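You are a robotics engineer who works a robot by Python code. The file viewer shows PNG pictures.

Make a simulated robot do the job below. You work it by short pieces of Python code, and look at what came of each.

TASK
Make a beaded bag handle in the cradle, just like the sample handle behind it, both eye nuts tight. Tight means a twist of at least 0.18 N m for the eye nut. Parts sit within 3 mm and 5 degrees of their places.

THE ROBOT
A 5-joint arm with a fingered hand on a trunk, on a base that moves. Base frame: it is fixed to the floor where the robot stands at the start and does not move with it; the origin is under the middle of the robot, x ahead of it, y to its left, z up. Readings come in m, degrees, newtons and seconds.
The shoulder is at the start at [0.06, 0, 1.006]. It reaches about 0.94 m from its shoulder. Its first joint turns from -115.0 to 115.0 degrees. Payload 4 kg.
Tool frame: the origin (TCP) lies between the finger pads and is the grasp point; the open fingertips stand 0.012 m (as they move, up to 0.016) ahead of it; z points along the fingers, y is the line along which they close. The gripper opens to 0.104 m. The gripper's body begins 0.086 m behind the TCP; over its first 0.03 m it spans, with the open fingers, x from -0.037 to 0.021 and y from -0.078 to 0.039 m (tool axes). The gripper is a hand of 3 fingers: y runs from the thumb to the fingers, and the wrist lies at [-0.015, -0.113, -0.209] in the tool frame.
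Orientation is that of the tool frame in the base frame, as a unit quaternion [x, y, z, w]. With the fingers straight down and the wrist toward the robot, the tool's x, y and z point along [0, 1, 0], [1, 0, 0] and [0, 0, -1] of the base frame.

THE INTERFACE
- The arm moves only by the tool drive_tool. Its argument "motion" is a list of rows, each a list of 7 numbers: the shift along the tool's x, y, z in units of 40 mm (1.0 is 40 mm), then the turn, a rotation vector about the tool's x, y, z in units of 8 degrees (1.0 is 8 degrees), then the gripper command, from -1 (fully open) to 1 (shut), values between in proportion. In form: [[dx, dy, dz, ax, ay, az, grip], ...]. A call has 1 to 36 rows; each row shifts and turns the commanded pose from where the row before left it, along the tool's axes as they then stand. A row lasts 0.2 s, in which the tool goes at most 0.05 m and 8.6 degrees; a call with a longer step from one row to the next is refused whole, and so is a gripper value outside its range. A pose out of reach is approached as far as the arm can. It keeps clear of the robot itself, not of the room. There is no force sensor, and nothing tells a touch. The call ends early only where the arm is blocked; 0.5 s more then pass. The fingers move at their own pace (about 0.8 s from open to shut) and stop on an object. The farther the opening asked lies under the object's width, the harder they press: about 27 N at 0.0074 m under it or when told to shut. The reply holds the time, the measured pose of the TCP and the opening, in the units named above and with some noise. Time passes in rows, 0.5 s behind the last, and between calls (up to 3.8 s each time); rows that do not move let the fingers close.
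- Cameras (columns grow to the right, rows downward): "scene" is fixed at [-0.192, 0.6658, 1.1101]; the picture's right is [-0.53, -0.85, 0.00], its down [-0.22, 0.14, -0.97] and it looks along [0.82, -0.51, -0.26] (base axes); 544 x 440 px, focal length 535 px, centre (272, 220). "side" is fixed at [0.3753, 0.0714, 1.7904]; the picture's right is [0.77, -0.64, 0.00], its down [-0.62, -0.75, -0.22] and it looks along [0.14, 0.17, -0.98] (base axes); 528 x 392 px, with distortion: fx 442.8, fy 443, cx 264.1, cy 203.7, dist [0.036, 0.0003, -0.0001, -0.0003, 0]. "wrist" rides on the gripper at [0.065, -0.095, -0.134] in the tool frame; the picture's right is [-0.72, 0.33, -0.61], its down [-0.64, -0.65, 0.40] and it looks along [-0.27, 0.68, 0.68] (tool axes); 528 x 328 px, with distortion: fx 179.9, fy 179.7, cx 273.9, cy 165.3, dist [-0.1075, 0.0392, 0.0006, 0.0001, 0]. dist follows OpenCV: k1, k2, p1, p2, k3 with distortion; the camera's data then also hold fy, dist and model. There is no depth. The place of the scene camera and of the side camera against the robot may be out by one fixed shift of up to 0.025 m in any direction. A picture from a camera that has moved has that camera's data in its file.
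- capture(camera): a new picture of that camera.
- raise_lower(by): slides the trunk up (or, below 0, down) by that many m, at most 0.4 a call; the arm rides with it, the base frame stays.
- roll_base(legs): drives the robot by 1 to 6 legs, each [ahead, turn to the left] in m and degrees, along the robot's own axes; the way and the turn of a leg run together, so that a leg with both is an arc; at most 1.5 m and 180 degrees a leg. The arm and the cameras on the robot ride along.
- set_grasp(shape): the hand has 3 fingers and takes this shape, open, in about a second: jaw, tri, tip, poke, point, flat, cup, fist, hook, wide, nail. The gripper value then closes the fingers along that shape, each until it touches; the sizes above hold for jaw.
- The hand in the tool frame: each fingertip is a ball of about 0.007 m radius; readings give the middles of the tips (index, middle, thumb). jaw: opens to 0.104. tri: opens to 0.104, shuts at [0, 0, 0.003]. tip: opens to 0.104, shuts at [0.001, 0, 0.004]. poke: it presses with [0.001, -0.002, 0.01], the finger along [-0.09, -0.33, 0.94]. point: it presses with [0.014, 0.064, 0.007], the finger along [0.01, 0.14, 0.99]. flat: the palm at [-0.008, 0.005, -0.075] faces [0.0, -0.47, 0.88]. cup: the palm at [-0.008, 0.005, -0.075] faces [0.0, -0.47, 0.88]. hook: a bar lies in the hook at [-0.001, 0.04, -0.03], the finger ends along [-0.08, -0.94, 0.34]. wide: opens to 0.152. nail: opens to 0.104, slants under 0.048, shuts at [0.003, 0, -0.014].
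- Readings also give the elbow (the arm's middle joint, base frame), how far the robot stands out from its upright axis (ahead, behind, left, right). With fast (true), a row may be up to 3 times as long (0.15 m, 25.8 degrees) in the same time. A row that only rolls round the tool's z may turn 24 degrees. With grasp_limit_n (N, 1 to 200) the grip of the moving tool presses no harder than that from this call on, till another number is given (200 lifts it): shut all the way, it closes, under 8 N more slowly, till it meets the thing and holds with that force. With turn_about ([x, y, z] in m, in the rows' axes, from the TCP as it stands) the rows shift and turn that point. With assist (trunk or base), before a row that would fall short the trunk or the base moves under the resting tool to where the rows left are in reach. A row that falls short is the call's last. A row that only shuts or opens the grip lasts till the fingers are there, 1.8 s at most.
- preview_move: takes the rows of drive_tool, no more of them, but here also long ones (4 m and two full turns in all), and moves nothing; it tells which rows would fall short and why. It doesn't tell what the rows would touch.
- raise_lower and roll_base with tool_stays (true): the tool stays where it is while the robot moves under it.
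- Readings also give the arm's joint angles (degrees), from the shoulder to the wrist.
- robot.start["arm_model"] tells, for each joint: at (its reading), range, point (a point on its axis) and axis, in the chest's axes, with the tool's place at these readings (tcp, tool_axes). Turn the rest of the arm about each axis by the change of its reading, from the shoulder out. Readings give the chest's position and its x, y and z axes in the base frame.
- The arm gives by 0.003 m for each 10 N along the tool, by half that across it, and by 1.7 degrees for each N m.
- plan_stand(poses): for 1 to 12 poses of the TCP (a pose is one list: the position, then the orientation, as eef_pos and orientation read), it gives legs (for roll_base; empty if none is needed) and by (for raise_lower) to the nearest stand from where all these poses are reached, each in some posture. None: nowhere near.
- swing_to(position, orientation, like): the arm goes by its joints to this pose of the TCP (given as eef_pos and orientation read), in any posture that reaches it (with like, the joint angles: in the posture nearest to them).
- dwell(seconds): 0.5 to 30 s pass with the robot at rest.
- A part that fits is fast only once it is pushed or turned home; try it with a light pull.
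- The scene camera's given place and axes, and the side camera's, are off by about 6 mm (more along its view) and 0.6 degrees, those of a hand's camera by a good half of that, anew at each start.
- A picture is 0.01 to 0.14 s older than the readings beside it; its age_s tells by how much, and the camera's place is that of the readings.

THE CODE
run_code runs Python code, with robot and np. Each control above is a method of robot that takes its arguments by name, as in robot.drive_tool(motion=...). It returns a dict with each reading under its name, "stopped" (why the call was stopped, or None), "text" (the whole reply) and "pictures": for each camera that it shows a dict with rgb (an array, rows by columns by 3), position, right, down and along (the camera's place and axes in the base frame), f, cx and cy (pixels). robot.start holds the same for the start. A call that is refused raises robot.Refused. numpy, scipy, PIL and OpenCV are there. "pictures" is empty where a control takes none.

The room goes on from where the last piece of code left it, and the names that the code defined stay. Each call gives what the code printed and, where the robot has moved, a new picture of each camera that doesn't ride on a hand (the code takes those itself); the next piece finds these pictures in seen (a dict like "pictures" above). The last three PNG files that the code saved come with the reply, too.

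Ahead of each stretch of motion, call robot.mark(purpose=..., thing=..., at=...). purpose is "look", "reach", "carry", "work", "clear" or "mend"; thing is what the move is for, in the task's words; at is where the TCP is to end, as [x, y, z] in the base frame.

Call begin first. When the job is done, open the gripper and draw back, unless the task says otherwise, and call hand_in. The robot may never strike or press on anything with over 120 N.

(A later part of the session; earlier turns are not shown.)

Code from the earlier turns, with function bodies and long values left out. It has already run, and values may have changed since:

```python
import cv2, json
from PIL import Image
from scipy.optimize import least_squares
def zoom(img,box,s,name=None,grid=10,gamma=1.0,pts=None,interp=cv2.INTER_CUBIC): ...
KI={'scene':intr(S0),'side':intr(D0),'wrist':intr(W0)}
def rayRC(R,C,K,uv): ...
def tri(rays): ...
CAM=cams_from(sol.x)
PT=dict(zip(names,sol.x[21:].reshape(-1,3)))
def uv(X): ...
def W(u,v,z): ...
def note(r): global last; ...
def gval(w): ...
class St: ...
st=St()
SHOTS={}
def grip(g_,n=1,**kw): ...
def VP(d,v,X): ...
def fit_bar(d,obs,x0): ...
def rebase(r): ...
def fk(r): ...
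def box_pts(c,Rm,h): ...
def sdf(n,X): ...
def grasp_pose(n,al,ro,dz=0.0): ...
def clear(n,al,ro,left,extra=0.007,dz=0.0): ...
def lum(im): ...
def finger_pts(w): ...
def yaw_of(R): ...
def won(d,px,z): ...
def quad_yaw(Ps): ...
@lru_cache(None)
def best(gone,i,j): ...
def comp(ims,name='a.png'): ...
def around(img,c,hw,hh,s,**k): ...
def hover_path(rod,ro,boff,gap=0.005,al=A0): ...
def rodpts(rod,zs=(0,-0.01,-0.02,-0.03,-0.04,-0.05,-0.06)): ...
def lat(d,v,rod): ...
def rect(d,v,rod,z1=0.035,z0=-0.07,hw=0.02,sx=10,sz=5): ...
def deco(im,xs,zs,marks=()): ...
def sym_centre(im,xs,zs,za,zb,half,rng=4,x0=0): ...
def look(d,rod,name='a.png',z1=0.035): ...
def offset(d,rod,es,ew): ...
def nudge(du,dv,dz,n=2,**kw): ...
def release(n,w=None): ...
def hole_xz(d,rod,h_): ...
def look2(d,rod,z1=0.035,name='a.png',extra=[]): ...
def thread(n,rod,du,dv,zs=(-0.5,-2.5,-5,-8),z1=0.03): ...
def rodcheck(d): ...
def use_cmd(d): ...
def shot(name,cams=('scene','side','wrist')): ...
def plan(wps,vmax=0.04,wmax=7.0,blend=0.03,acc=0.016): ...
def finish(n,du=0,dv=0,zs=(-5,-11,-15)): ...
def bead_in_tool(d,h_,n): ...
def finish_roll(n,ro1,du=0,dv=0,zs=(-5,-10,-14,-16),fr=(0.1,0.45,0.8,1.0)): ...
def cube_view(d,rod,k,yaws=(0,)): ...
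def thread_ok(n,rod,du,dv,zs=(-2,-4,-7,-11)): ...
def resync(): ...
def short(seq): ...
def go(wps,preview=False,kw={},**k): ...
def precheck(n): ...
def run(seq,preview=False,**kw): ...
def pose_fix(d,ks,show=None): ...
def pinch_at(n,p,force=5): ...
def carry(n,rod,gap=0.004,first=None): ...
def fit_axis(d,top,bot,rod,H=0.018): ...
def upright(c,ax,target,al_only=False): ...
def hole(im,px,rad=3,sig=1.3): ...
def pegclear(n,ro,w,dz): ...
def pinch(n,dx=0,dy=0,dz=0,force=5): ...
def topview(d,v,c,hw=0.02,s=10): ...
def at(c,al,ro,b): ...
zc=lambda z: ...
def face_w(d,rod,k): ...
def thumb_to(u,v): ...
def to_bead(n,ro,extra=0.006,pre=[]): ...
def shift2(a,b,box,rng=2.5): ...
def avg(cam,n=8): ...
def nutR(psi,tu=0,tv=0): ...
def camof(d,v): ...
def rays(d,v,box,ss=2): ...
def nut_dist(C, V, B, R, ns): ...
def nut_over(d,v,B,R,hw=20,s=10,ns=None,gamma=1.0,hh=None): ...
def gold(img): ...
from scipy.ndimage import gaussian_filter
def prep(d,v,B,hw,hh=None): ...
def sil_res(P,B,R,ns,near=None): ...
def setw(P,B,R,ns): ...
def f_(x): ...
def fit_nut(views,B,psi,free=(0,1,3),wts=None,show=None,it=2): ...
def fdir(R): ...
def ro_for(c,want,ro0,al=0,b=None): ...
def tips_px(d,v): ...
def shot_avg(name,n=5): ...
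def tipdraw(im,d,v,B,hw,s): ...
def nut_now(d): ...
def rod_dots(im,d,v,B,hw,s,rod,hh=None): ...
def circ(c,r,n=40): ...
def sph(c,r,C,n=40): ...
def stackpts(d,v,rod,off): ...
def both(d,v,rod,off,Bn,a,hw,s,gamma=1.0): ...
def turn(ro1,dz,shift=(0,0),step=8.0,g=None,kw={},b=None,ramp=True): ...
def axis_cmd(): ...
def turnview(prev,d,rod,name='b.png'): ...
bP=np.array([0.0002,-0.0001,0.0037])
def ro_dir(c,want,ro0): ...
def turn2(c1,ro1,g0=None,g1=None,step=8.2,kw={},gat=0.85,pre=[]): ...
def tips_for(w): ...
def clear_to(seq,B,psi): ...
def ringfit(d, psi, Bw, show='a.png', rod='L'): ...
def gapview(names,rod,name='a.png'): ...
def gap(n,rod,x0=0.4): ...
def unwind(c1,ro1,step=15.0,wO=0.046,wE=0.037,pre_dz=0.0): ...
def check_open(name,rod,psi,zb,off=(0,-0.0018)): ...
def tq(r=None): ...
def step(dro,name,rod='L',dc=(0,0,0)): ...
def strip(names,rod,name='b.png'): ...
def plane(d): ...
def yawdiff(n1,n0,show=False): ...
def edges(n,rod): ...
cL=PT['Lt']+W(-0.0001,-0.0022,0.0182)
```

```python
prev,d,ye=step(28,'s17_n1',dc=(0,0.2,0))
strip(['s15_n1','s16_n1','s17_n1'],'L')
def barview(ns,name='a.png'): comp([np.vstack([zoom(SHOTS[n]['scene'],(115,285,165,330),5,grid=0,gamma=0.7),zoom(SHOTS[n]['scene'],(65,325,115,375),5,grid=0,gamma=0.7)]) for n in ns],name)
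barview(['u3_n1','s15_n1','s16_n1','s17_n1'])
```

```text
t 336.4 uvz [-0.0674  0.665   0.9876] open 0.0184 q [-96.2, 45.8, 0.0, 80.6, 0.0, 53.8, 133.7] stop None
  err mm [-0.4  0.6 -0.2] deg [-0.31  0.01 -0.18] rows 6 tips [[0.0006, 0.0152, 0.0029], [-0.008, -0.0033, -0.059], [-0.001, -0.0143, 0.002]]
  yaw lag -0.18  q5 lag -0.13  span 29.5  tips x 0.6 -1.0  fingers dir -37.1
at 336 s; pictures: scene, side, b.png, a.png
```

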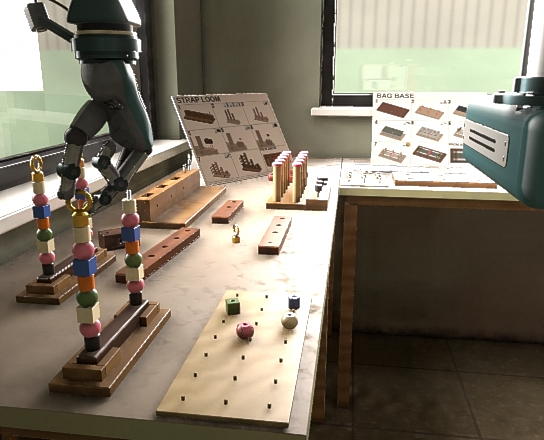

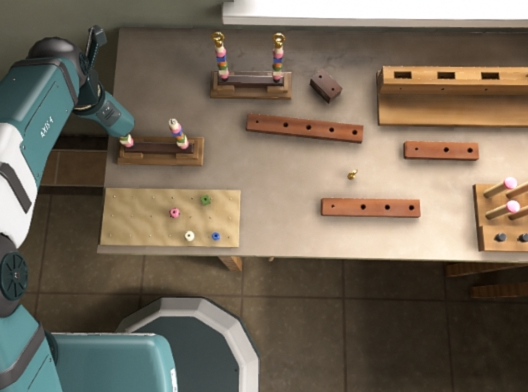

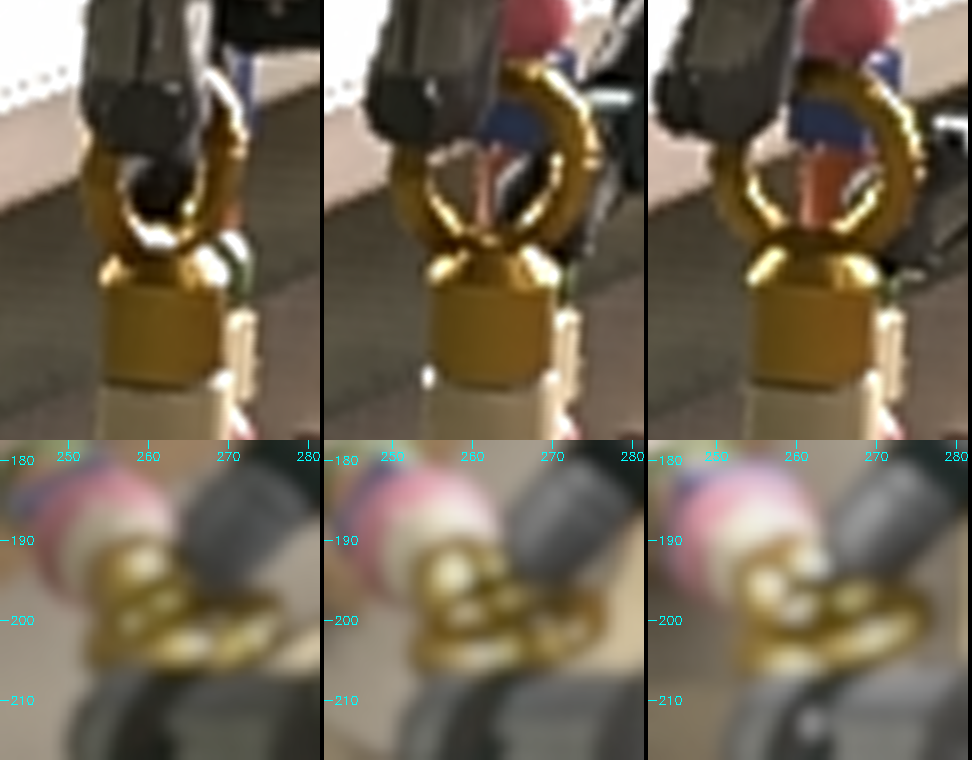

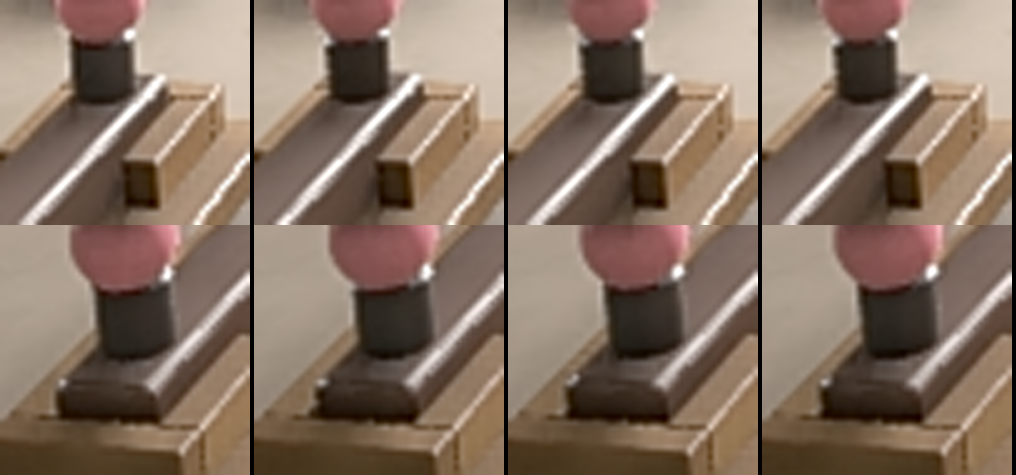

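```python
prev,d,ye=step(169-st.ro,'s18_n1')
strip(['s13_n1','s16_n1','s17_n1','s18_n1'],'L')
barview(['u3_n1','s16_n1','s17_n1','s18_n1'])
for n in ['s2_n1','s13_n1','s18_n1']: print(n,edges(n,'L')[0])
gapview(['t10_n1','s2_n1','s13_n1','s18_n1'],'L','c.png')
```

```text
t 338.5 uvz [-0.0698  0.6642  0.9864] open 0.0167 q [-98.5, 45.3, 0.0, 81.5, 0.0, 53.3, 168.9] stop None
  err mm [-1.7  0.4 -1.4] deg [-0.2  -0.14 -0.  ] rows 7 tips [[0.0005, 0.0151, 0.0032], [-0.008, -0.0033, -0.059], [-0.0002, -0.015, 0.0029]]
  yaw lag -0.00  q5 lag 0.10  span 30.1  tips x 0.5 -0.2  fingers dir -70.2
s2_n1 [ -1.03 -13.83 -32.7  -49.54  18.87  35.71]
s13_n1 [ -0.53 -13.87 -32.22 -49.54  18.36  35.67]
s18_n1 [ -0.78 -13.64 -32.79 -49.09  19.15  35.45]
at 338 s; pictures: scene, side, b.png, a.png, c.png
```

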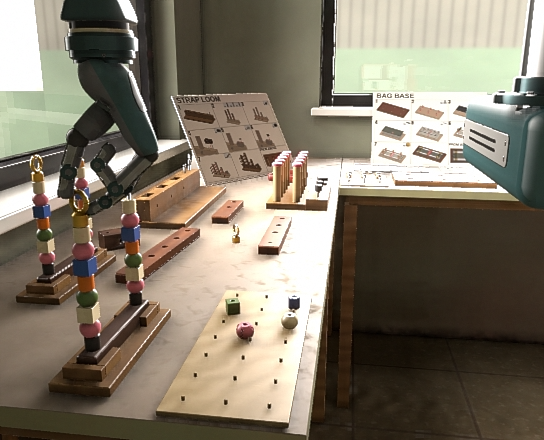

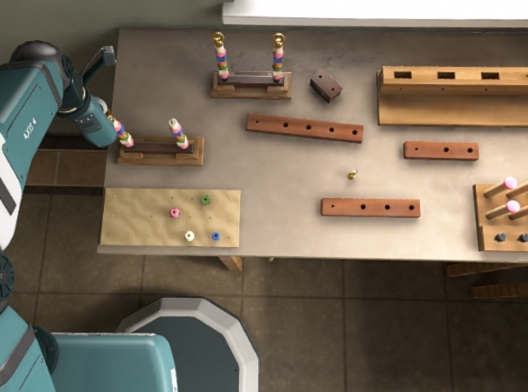

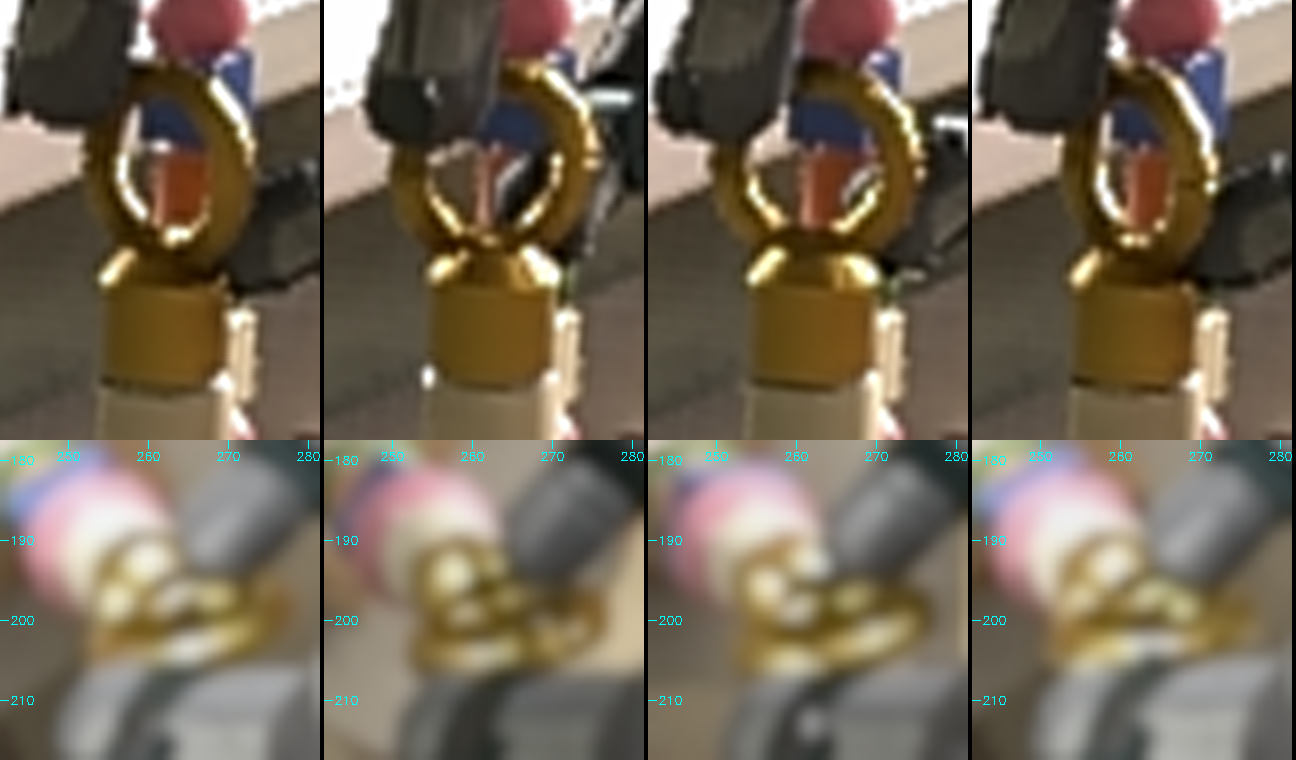

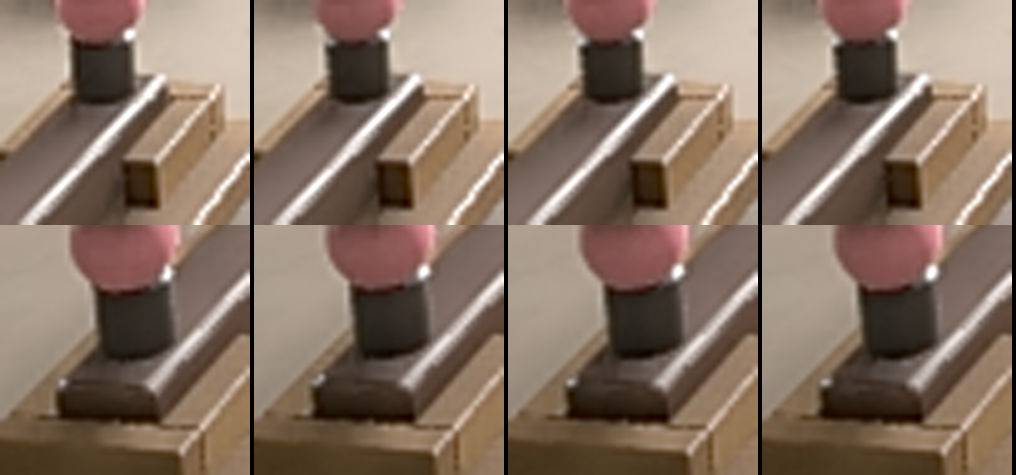

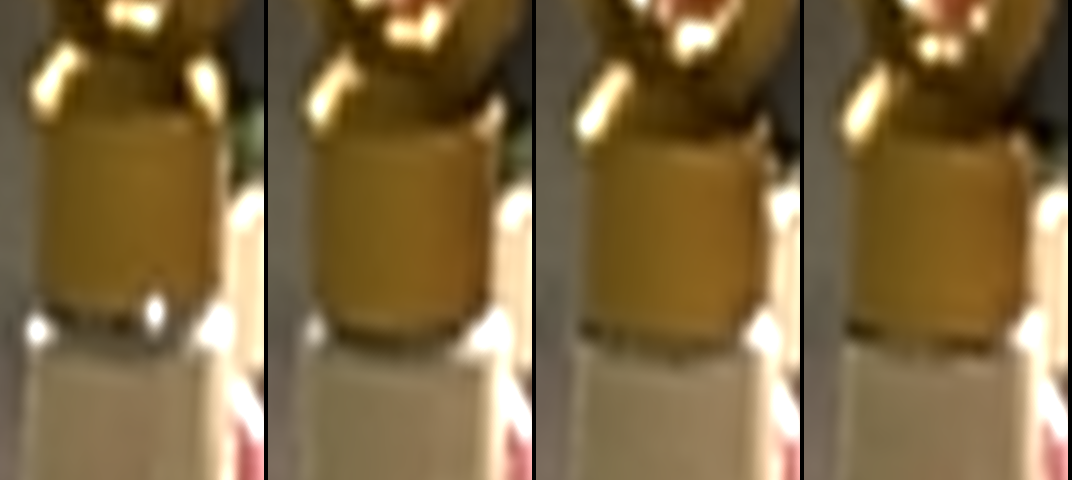

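```python
from scipy.ndimage import map_coordinates, gaussian_filter1d
def chroma(im):
    s=im.sum(-1,keepdims=True)+20; return im/s
def stack_shift(n,ref,rod):
    A,xs,zs=rect(SHOTS[ref],'scene',rod,z1=-0.022,z0=-0.105,hw=0.014,sx=2,sz=2); B=rect(SHOTS[n],'scene',rod,z1=-0.022,z0=-0.105,hw=0.014,sx=2,sz=2)[0]
    A=gaussian_filter(chroma(A),(1,1,0));B=gaussian_filter(chroma(B),(1,1,0)); Y,X=np.mgrid[8:len(zs)-8,14:len(xs)-16]
    def f_(x): return np.concatenate([(map_coordinates(B[...,c],[Y+x[0]-10,X+x[1]-10+(x[2]-10)*(Y-8)/150],order=1)-A[Y,X,c]).ravel() for c in range(3)])
    s=least_squares(f_,np.array([10.13,10.11,10.07]),diff_step=0.01,loss='soft_l1',f_scale=0.01); return -(s.x[0]-10)/2,(s.x[1]-10)/2
def collar_top(n,rod,x0):
    im,xs,zs=rect(SHOTS[n],'scene',rod,z1=0.007,z0=-0.016,hw=0.012,sx=4,sz=10); m=(xs>x0-3.5)&(xs<x0+1.5)
    P=np.log(im[:,m].mean(1)[:,:2].sum(-1)); g_=gaussian_filter1d(P,4,order=1); k=(zs<3)&(zs>-2.5); i=np.argmax(np.where(k,g_,-9))
    w=np.clip(g_[i-10:i+11]-0.3*g_[i],0,None); return (w*zs[i-10:i+11]).sum()/w.sum(),g_[i]*100
ROT={'t3_n1':0,'t6_n1':60,'t7_n1':62,'t8_n1':77,'t9_n1':138,'t10_n1':222,'t11_n1':222,'u1_n1':222,'g1_n1':238,'s1_n1':412,'s2_n1':577,'u2_n1':580,'g2_n1':584,'s5_n1':709,'s6_n1':742,'s7_n1':762,'s8_n1':785,'s9_n1':820,'s10_n1':846,'s11_n1':877,'s12_n1':908,'s13_n1':940,'u3_n1':940,'g3_n1':948,'s14_n1':999,'s15_n1':1035,'s16_n1':1067,'s17_n1':1091,'s18_n1':1127}
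out=[]
for n,a in ROT.items():
    dz,dx=stack_shift(n,'t3_n1','L'); zt,q=collar_top(n,'L',0.3+dx); out.append((a,zt-dz)); print(n,a,'stack dz %.2f dx %.2f  top %.2f q %.1f  rel %.2f'%(dz,dx,zt,q,zt-dz))
out=np.array(out); print(np.polyfit(out[:,0]/360,out[:,1],1))
im=np.full((400,900,3),255,np.uint8)
for a,z in out: cv2.circle(im,(int(30+a*0.7),int(150-z*90)),4,(0,0,0),-1)
for z in(1,0,-1,-2): cv2.line(im,(0,150-z*90),(900,150-z*90),(200,200,200),1)
Image.fromarray(im).save('a.png')
```

```text
t3_n1 0 stack dz 0.00 dx -0.00  top 1.30 q 1.9  rel 1.30
t6_n1 60 stack dz 0.20 dx -1.01  top 1.41 q 3.4  rel 1.22
t7_n1 62 stack dz -0.18 dx 0.23  top 1.31 q 4.1  rel 1.49
t8_n1 77 stack dz 0.30 dx 0.17  top 1.43 q 5.0  rel 1.13
t9_n1 138 stack dz 0.10 dx 0.01  top 1.27 q 3.5  rel 1.17
t10_n1 222 stack dz -0.12 dx -0.67  top 0.69 q 2.1  rel 0.81
t11_n1 222 stack dz 0.14 dx -0.20  top 1.17 q 2.9  rel 1.04
u1_n1 222 stack dz -0.06 dx -0.43  top 0.86 q 2.0  rel 0.92
g1_n1 238 stack dz -0.22 dx -0.87  top 0.48 q 2.5  rel 0.69
s1_n1 412 stack dz 0.92 dx 0.80  top 1.33 q 5.4  rel 0.41
s2_n1 577 stack dz -0.37 dx 0.06  top -0.44 q 2.3  rel -0.07
u2_n1 580 stack dz -0.19 dx 0.19  top 0.13 q 3.3  rel 0.32
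g2_n1 584 stack dz -0.18 dx 0.22  top 0.12 q 3.4  rel 0.30
s5_n1 709 stack dz -0.21 dx -0.35  top -0.64 q 2.1  rel -0.43
s6_n1 742 stack dz 0.09 dx -1.15  top -0.18 q 2.4  rel -0.27
s7_n1 762 stack dz -0.02 dx -0.93  top -0.34 q 3.3  rel -0.31
s8_n1 785 stack dz 0.42 dx -0.50  top 0.06 q 3.4  rel -0.35
s9_n1 820 stack dz 0.08 dx 0.91  top -0.54 q 2.4  rel -0.62
s10_n1 846 stack dz 0.07 dx 0.87  top -0.57 q 2.1  rel -0.64
s11_n1 877 stack dz 0.09 dx 1.32  top 3.09 q 2.2  rel 3.00
s12_n1 908 stack dz -0.06 dx 2.37  top -1.00 q 1.8  rel -0.94
s13_n1 940 stack dz -0.18 dx 0.28  top -0.89 q 4.0  rel -0.71
u3_n1 940 stack dz -0.06 dx -0.45  top -0.79 q 4.4  rel -0.73
g3_n1 948 stack dz 0.13 dx -1.25  top -0.60 q 4.5  rel -0.74
s14_n1 999 stack dz 0.45 dx -0.37  top -0.62 q 2.5  rel -1.07
s15_n1 1035 stack dz 0.23 dx 0.16  top -0.84 q 3.9  rel -1.07
s16_n1 1067 stack dz 0.50 dx 0.68  top -0.77 q 2.5  rel -1.27
s17_n1 1091 stack dz 0.54 dx 0.28  top -0.86 q 2.9  rel -1.40
s18_n1 1127 stack dz 0.31 dx -0.39  top -0.85 q 3.5  rel -1.16
[-0.77936226  1.41176945]
at 338 s; pictures: a.png
```

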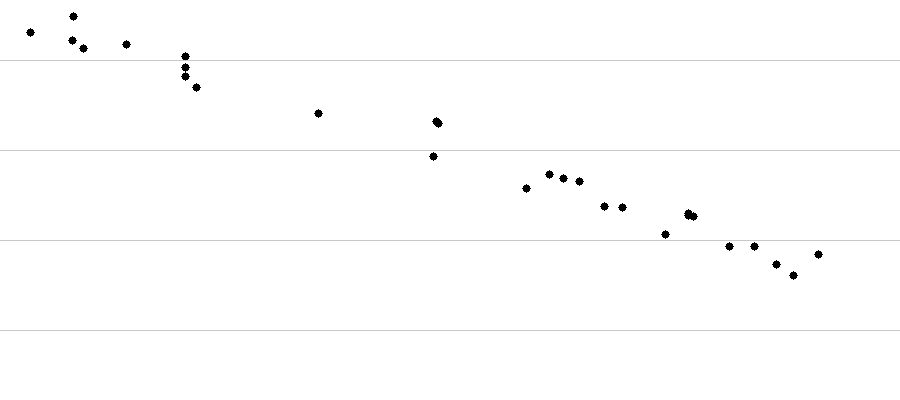

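```python
cL=PT['Lt']+W(-0.0006,-0.0025,0.0180)
ro_=max(-171,ro_dir(cL,70+180+18,-165)); print(ro_)
robot.mark(purpose='work',thing='eye nut',at=list(map(float,at(cL,0,ro_,bP))))
r=unwind(cL,ro_)
d,Bf,psi=check_open('u4_n1','L',70,-0.0115)
```

```text
-167.75996102916895
t 345.2 uvz [-0.0706  0.6644  0.9862] open 0.0331 q [-100.0, 46.2, 0.0, 80.1, 0.0, 53.6, -167.7] stop None
  err mm [-1.1  1.4 -1.9] deg [ 0.12 -0.07 -0.17] rows 27 tips [[0.0002, 0.0227, 0.0037], [-0.0086, -0.0042, -0.0475], [0.0004, -0.0233, 0.0026]]
nut [-0.0686  0.6655  0.9562] yaw,tilt [70.  0.  0.] mse 0.27
lead 18.0 ring centre in tool [0.8 2.4 7.4] axis [  0.   -2.3 -11. ] gap (np.float64(-13.95), np.float64(-31.25), np.float64(17.3))
at 345 s; pictures: scene, side, a.png
```

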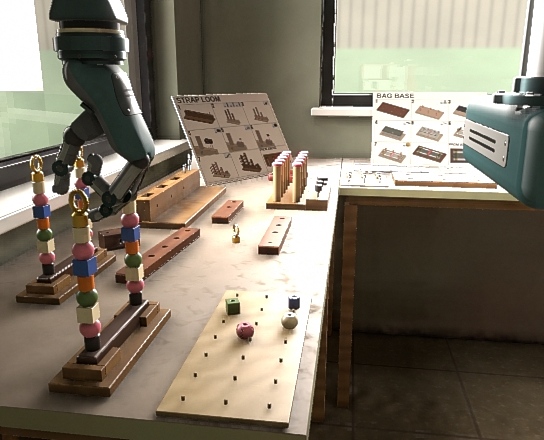

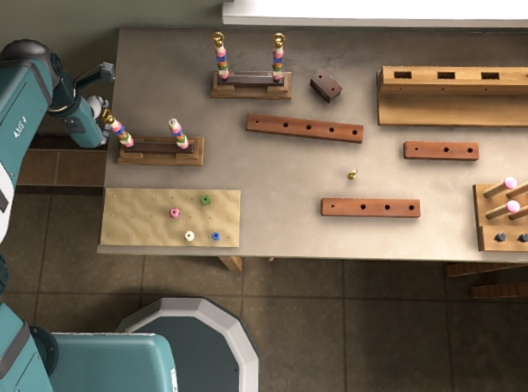

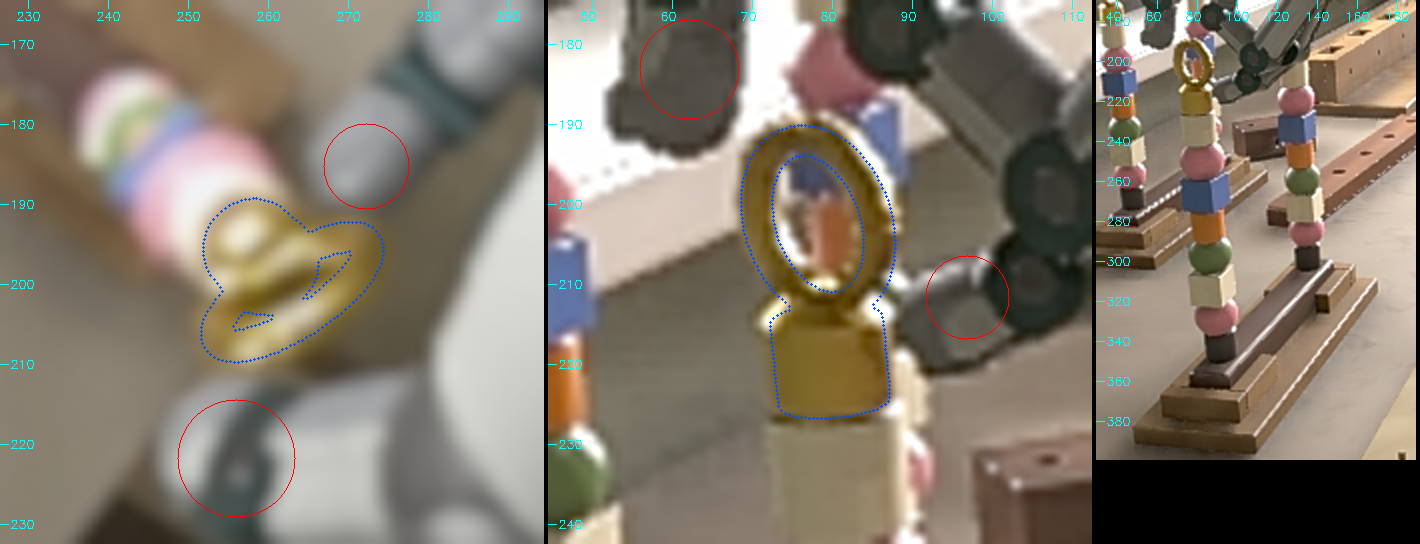

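```python
r=grip(1,grasp_limit_n=12); tq()
d=shot_avg('g4_n1')
prev,d,ye=step(40,'s19_n1',dc=(0.3,0,0))
strip(['u4_n1','g4_n1','s19_n1'],'L')
```

```text
t 346.5 uvz [-0.0709  0.6646  0.9862] open 0.0172 q [-100.0, 46.2, 0.0, 80.1, 0.0, 53.7, -167.6] stop None
  err mm [-1.4  1.6 -1.9] tips [[0.0019, 0.0047, 0.0], [-0.0088, -0.0038, -0.0529], [0.0011, -0.0051, -0.0002]]
  yaw lag -0.11  q5 lag -0.16  span 9.8  tips x 1.9 1.1  fingers dir -92.0
t 348.6 uvz [-0.0717  0.6653  0.9869] open 0.0 q [-101.4, 49.8, 0.0, 73.3, 0.0, 56.9, -127.8] stop None
  err mm [-1.2  1.6 -1.2] deg [ 0.04 -0.03 -0.05] rows 7 tips [[0.0012, 0.0081, 0.0049], [-0.0092, -0.0032, -0.0502], [-0.0002, -0.0027, 0.0031]]
  yaw lag -0.05  q5 lag 0.04  span 10.8  tips x 1.2 -0.2  fingers dir -130.5
at 349 s; pictures: scene, side, b.png
```

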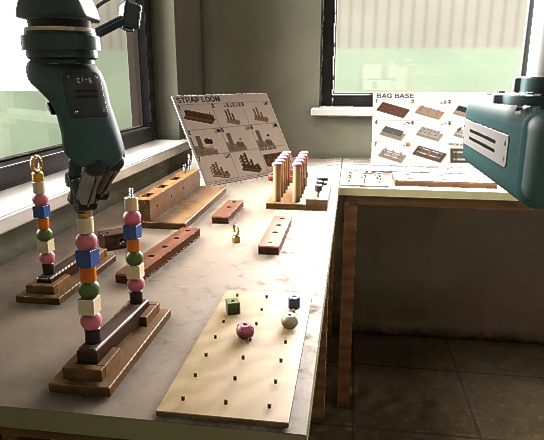

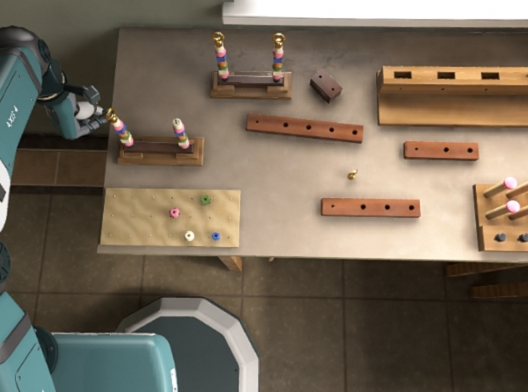

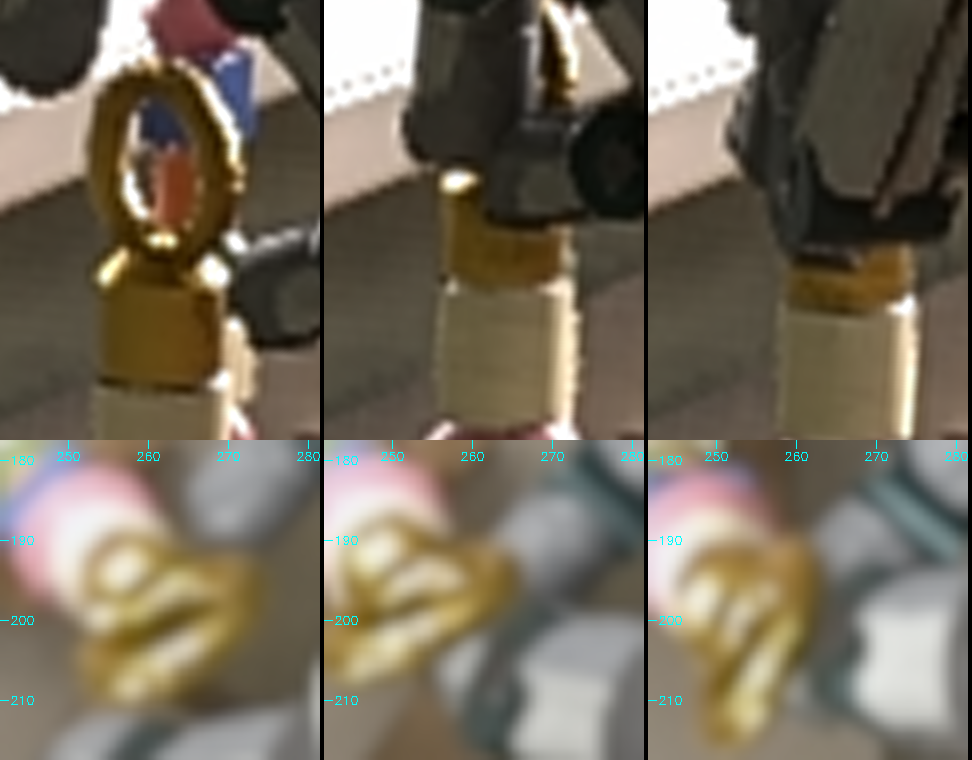

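```python
d['side']=(d['side'].astype(np.float32)+6*avg('side',6))/7
comp([zoom(SHOTS[n]['scene'],(40,150,180,400),3,grid=20,gamma=0.7) for n in('u4_n1','g4_n1','s19_n1')],'a.png')
comp([zoom(SHOTS[n]['side'],(80,90,220,180),4,grid=20,gamma=0.8) for n in('u4_n1','g4_n1','s19_n1')],'b.png')
comp([zoom(SHOTS[n]['wrist'],(200,140,320,250),5,grid=20,gamma=0.8) for n in('u4_n1','g4_n1','s19_n1')],'c.png')
```

```text
at 349 s; pictures: a.png, b.png, c.png
```

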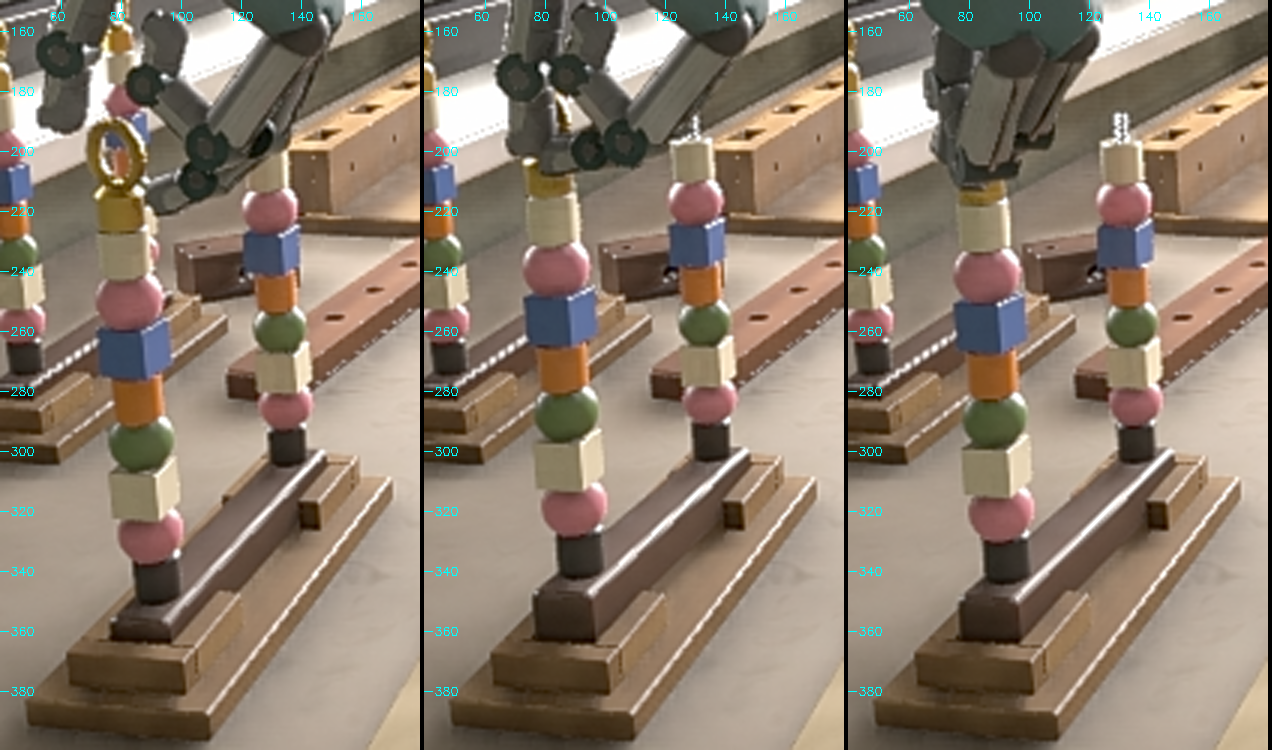

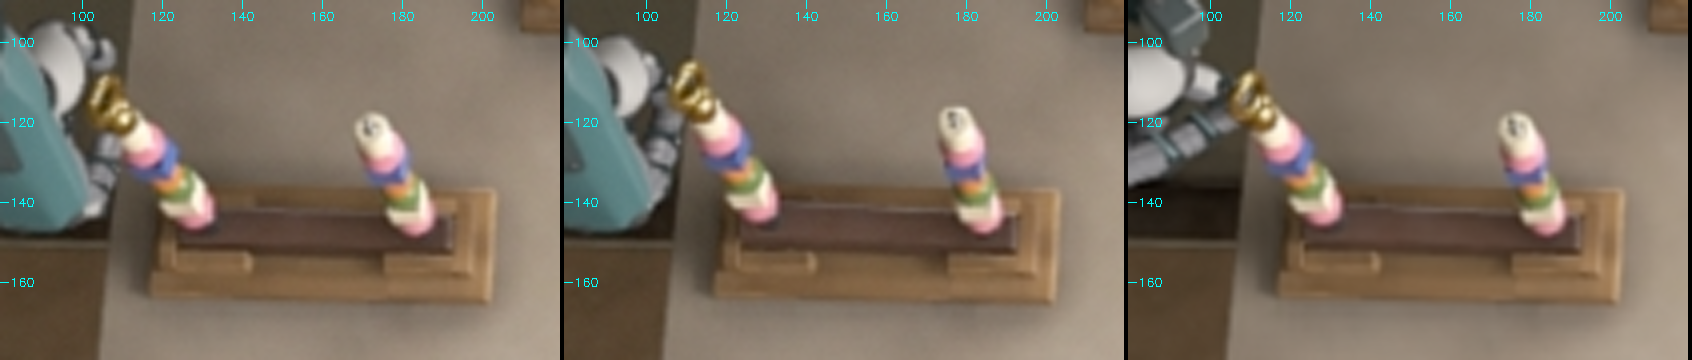

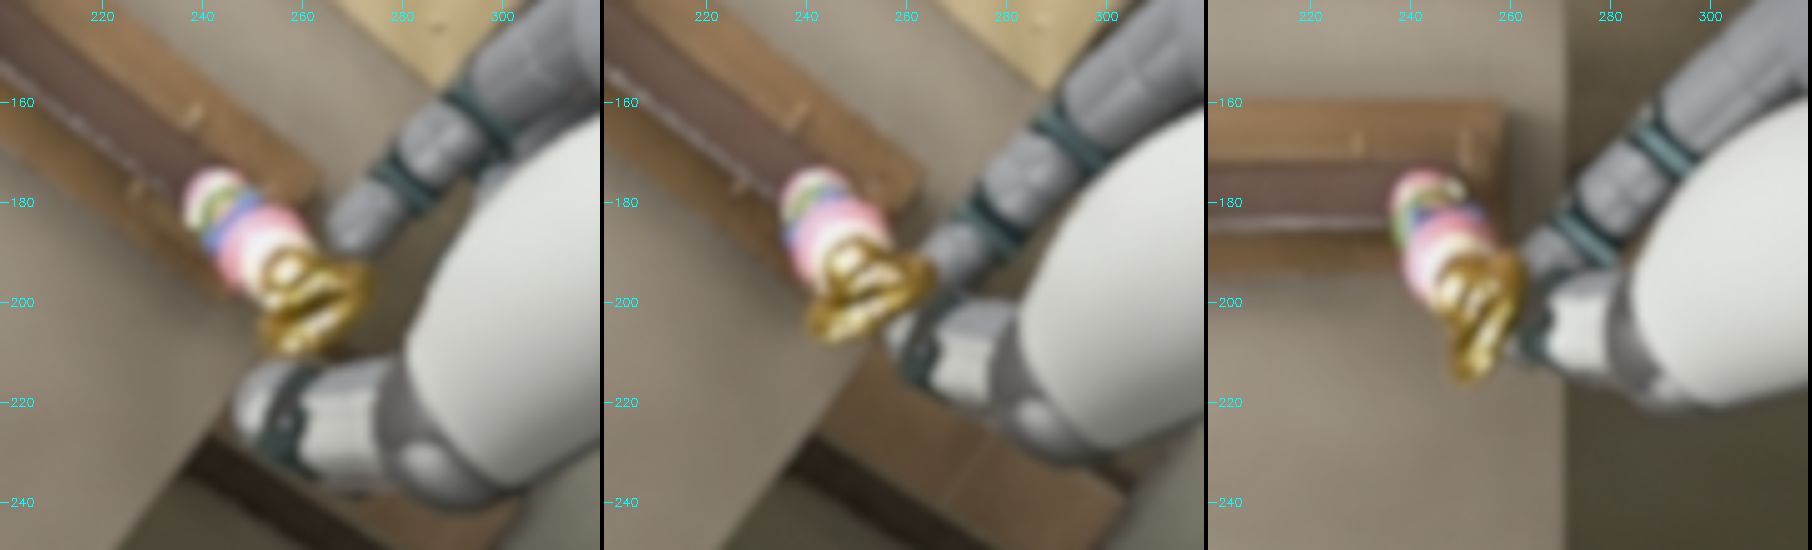

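```python
Xc,res=tri([(CAM['scene'][1],rayRC(*CAM['scene'],KI['scene'],(85.0,217.5))[0]),(CAM['side'][1],rayRC(*CAM['side'],KI['side'],(113.3,117.0))[0])])
print('collar',np.round(uv(Xc-PT['Lt'])*1000,1))
for t in np.array(last['fingertips']): print(np.round(uv(st.p+st.R@t-PT['Lt'])*1000,1))
mv=W(-0.0145,-0.0005,-0.003)
robot.mark(purpose='mend',thing='core bar',at=list(map(float,st.p+mv)))
r=go([(st.p+mv,0,st.ro,st.g)],vmax=0.0025,acc=0.0015)
d=shot_avg('m1_n1'); d['side']=(d['side'].astype(np.float32)+6*avg('side',6))/7
comp([zoom(SHOTS[n]['scene'],(40,150,180,400),3,grid=20,gamma=0.7) for n in('u4_n1','m1_n1')],'a.png')
comp([zoom(SHOTS[n]['side'],(80,90,220,180),4,grid=20,gamma=0.8) for n in('u4_n1','m1_n1')]+[zoom(d['wrist'],(200,140,320,250),4,grid=20,gamma=0.8)],'b.png')
```

```text
collar [ 8.8  0.8 -4.4]
[-3.3 -7.6 12.1]
[-26.9 -19.2  62.9]
[ 0.5 -0.9 20. ]
t 350.6 uvz [-0.0861  0.6642  0.9835] open 0.0 q [-102.9, 50.3, 0.0, 72.8, 0.0, 56.9, -127.3] stop None
  err mm [-1.1  1.  -1.6] deg [-0.07  0.08 -0.36] rows 9 tips [[0.0014, 0.0066, 0.0035], [-0.0091, -0.002, -0.0581], [-0.0016, -0.0021, 0.0013]]
at 351 s; pictures: scene, side, a.png, b.png
```

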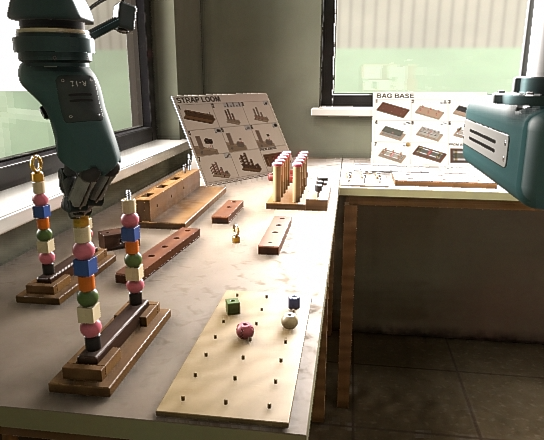

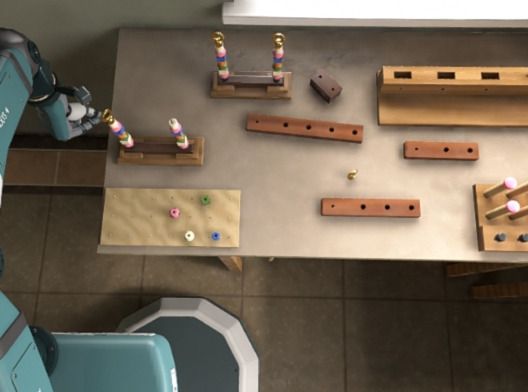

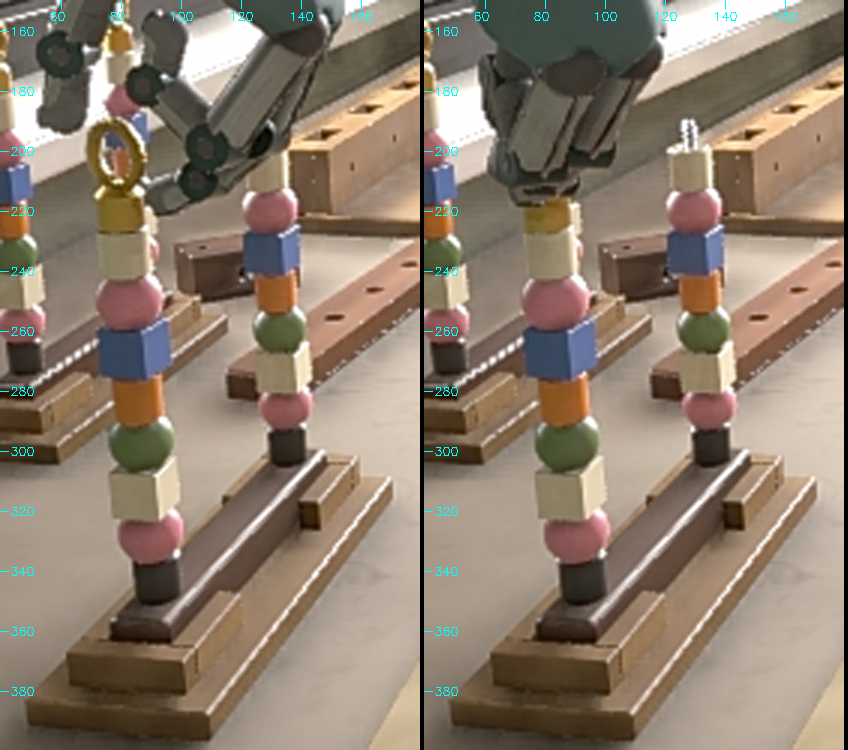

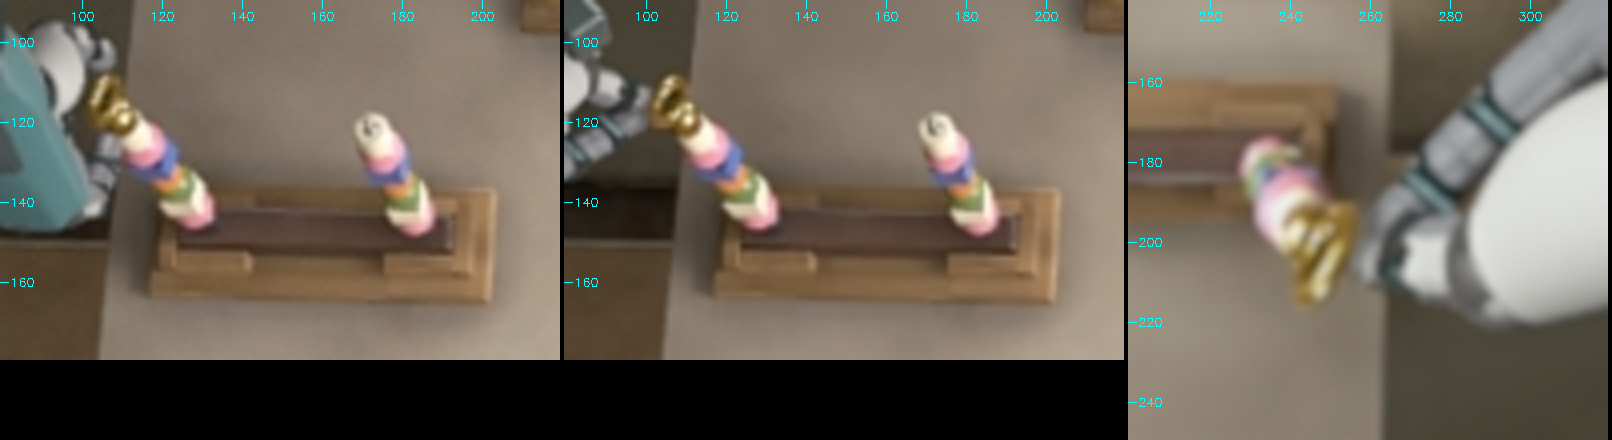

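```python
Bf,a=fit_nut([(d,'wrist',26)],PT['Lt']+W(0,-0.0022,-0.011),68); print(np.round(uv(Bf-PT['Lt'])*1000,1))
psi=a[0]
cL=PT['Lt']+W(0.0011,-0.0026,0.0178); ro_=max(-171,ro_dir(cL,psi+180+21,-165)); gO=gval(0.038)
c0=st.p+st.R@bP; seq=[]
for x,y,w in ((0.1,0,0.010),(0.28,0,0.022),(0.47,0,0.034),(0.65,0.05,0.040),(0.8,0.25,0.040),(0.92,0.55,0.040),(0.98,0.85,0.038),(1,1,0.038)):
    ro=st.ro+(ro_-st.ro)*x; c=c0+(cL-c0)*y; c[2]=c0[2]+(cL[2]-c0[2])*x; seq.append((at(c,0,ro,bP),0,ro,gval(w)))
print(ro_,clear_to(seq,Bf,psi).T,short(seq))
robot.mark(purpose='mend',thing='eye nut',at=list(map(float,seq[-1][0])))
r=run(seq)
d,Bf,psi=check_open('u5_n1','L',psi,-0.0115)
```

```text
nut [-0.0679  0.6654  0.9562] yaw,tilt [62.1  0.   0. ] mse 0.219
[  0.7  -2.5 -11. ]
-162.7768071718528 [[ 7.2  9.6 12.5 12.8  9.5  6.4  4.3  4.4]
 [ 3.2  4.8  9.2 12.6 12.4 11.5  9.8  9.7]] None
t 352.5 uvz [-0.0694  0.664   0.9864] open 0.0379 q [-100.1, 46.5, 0.0, 79.4, 0.0, 54.1, -162.7] stop None
  err mm [-1.3  1.1 -1.5] deg [-0.03  0.04 -0.09] rows 8 tips [[0.0008, 0.026, 0.0039], [-0.0085, -0.0046, -0.047], [-0.0006, -0.0268, 0.0028]]
nut [-0.0685  0.6649  0.9562] yaw,tilt [66.5  0.   0. ] mse 0.347
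lead 16.6 ring centre in tool [-0.7  2.9  6.8] axis [  0.1  -3.  -11. ] gap (np.float64(-13.75), np.float64(-31.25), np.float64(17.5))
at 353 s; pictures: scene, side, a.png
```

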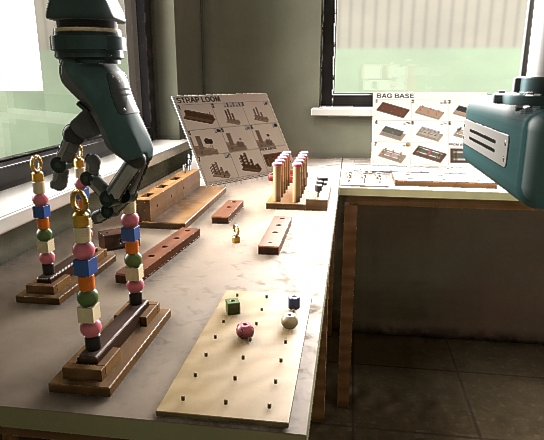

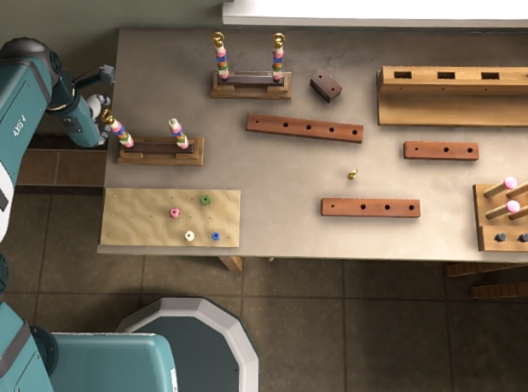

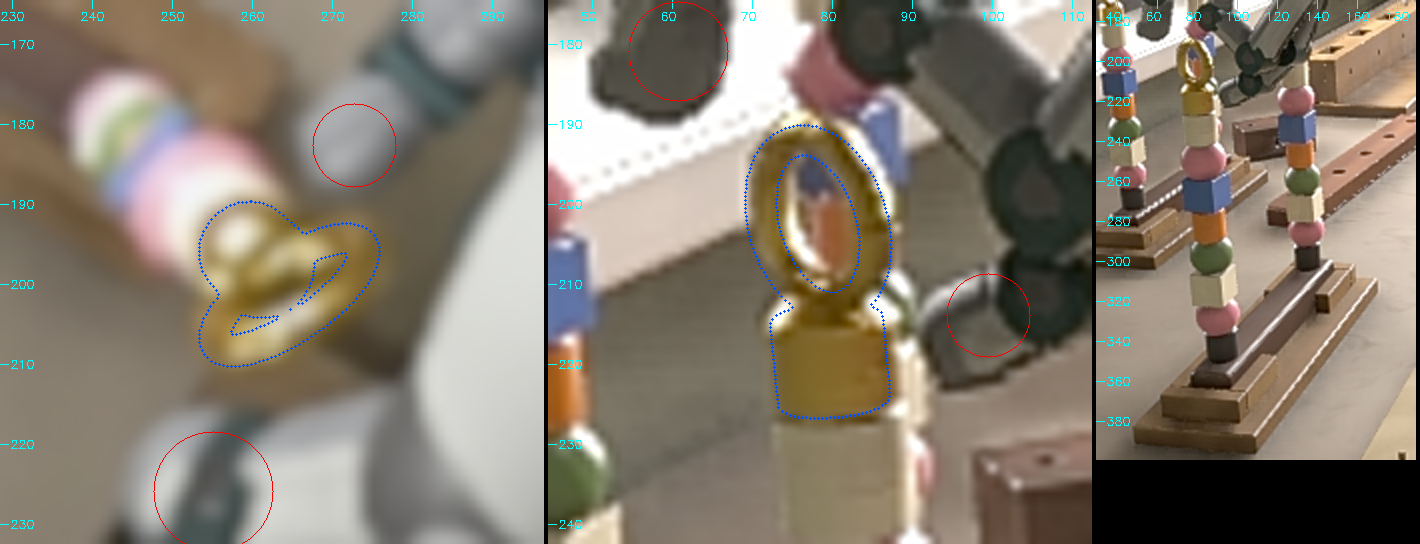

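```python
cL=PT['Lt']+W(0.0012,-0.0034,0.0176)
r=run([(at(cL,0,-166.5,bP),0,-166.5,st.g)])
r=grip(1,grasp_limit_n=6); tq()
d=shot_avg('g5_n1')
strip(['u5_n1','g1_n1','g5_n1'],'L')
```

```text
t 353.0 uvz [-0.0678  0.6633  0.9862] open 0.0379 q [-99.9, 46.0, 0.0, 80.4, 0.0, 53.7, -166.4] stop None
  err mm [-0.   1.2 -1.5] deg [ 0.14 -0.02 -0.12] rows 1 tips [[0.0008, 0.026, 0.0039], [-0.0085, -0.0046, -0.047], [-0.0006, -0.0268, 0.0028]]
t 354.5 uvz [-0.0676  0.6633  0.9859] open 0.0209 q [-99.9, 46.1, 0.0, 80.3, 0.0, 53.8, -166.4] stop None
  err mm [ 0.1  1.2 -1.8] tips [[0.0007, 0.0147, 0.0042], [-0.009, -0.0042, -0.0521], [0.0004, -0.0172, 0.0019]]
  yaw lag -0.25  q5 lag -0.10  span 31.9  tips x 0.7 0.4  fingers dir -93.3
at 355 s; pictures: scene, side, b.png
```

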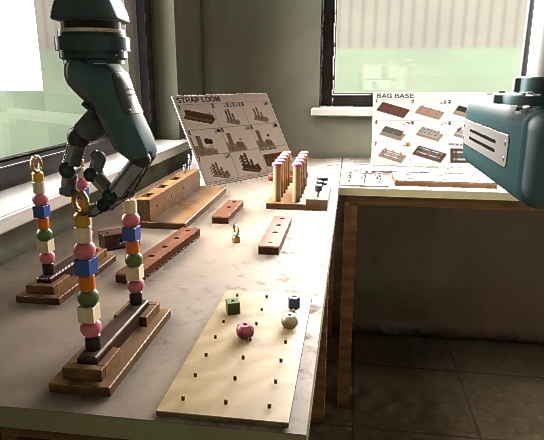

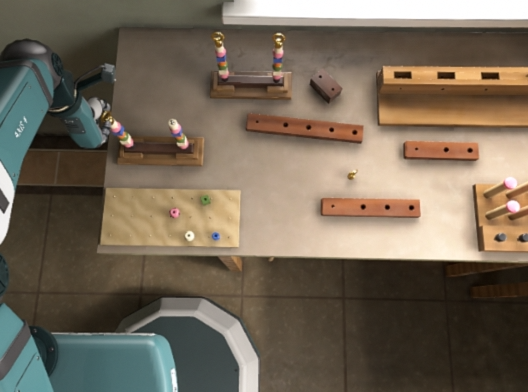

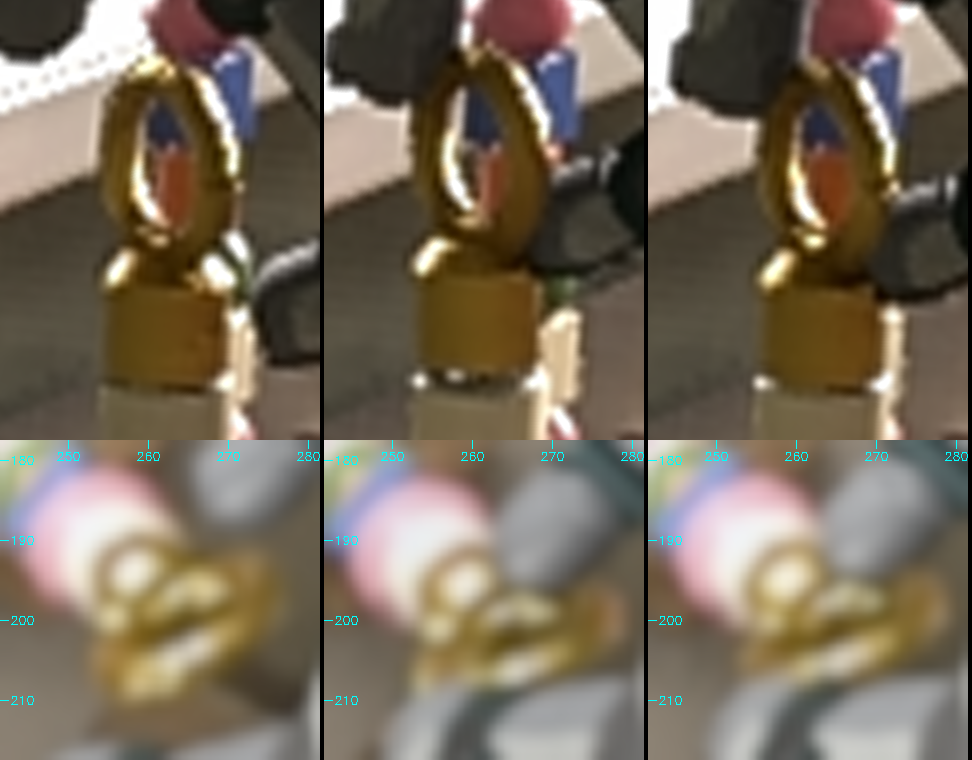

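```python
def step(dro,name,dc=(0,0,0),F=None):
    prev=list(SHOTS)[-1]; c=st.p+st.R@bP+W(*dc)/1000
    r=turn2(c,st.ro+dro,kw={} if F is None else dict(grasp_limit_n=F)); ye=tq(); d=shot_avg(name); return prev,d,ye
def span(): return np.ptp(np.array(last['fingertips'])[[0,2],1])*1000
prev,d,ye=step(40,'s20_n1',dc=(-0.8,0.6,0),F=12)
strip(['g5_n1','s20_n1'],'L'); barview(['u5_n1','g5_n1','s20_n1'])
```

```text
t 356.3 uvz [-0.072   0.6634  0.9864] open 0.0174 q [-101.5, 49.7, 0.0, 73.5, 0.0, 56.7, -126.5] stop None
  err mm [-2.  -0.  -1.3] deg [0.04 0.01 0.14] rows 7 tips [[0.0012, 0.0138, 0.0036], [-0.0082, -0.0034, -0.0583], [-0.0005, -0.0158, 0.003]]
  yaw lag 0.14  q5 lag 0.00  span 29.6  tips x 1.2 -0.5  fingers dir -131.8
at 356 s; pictures: scene, side, b.png, a.png
```

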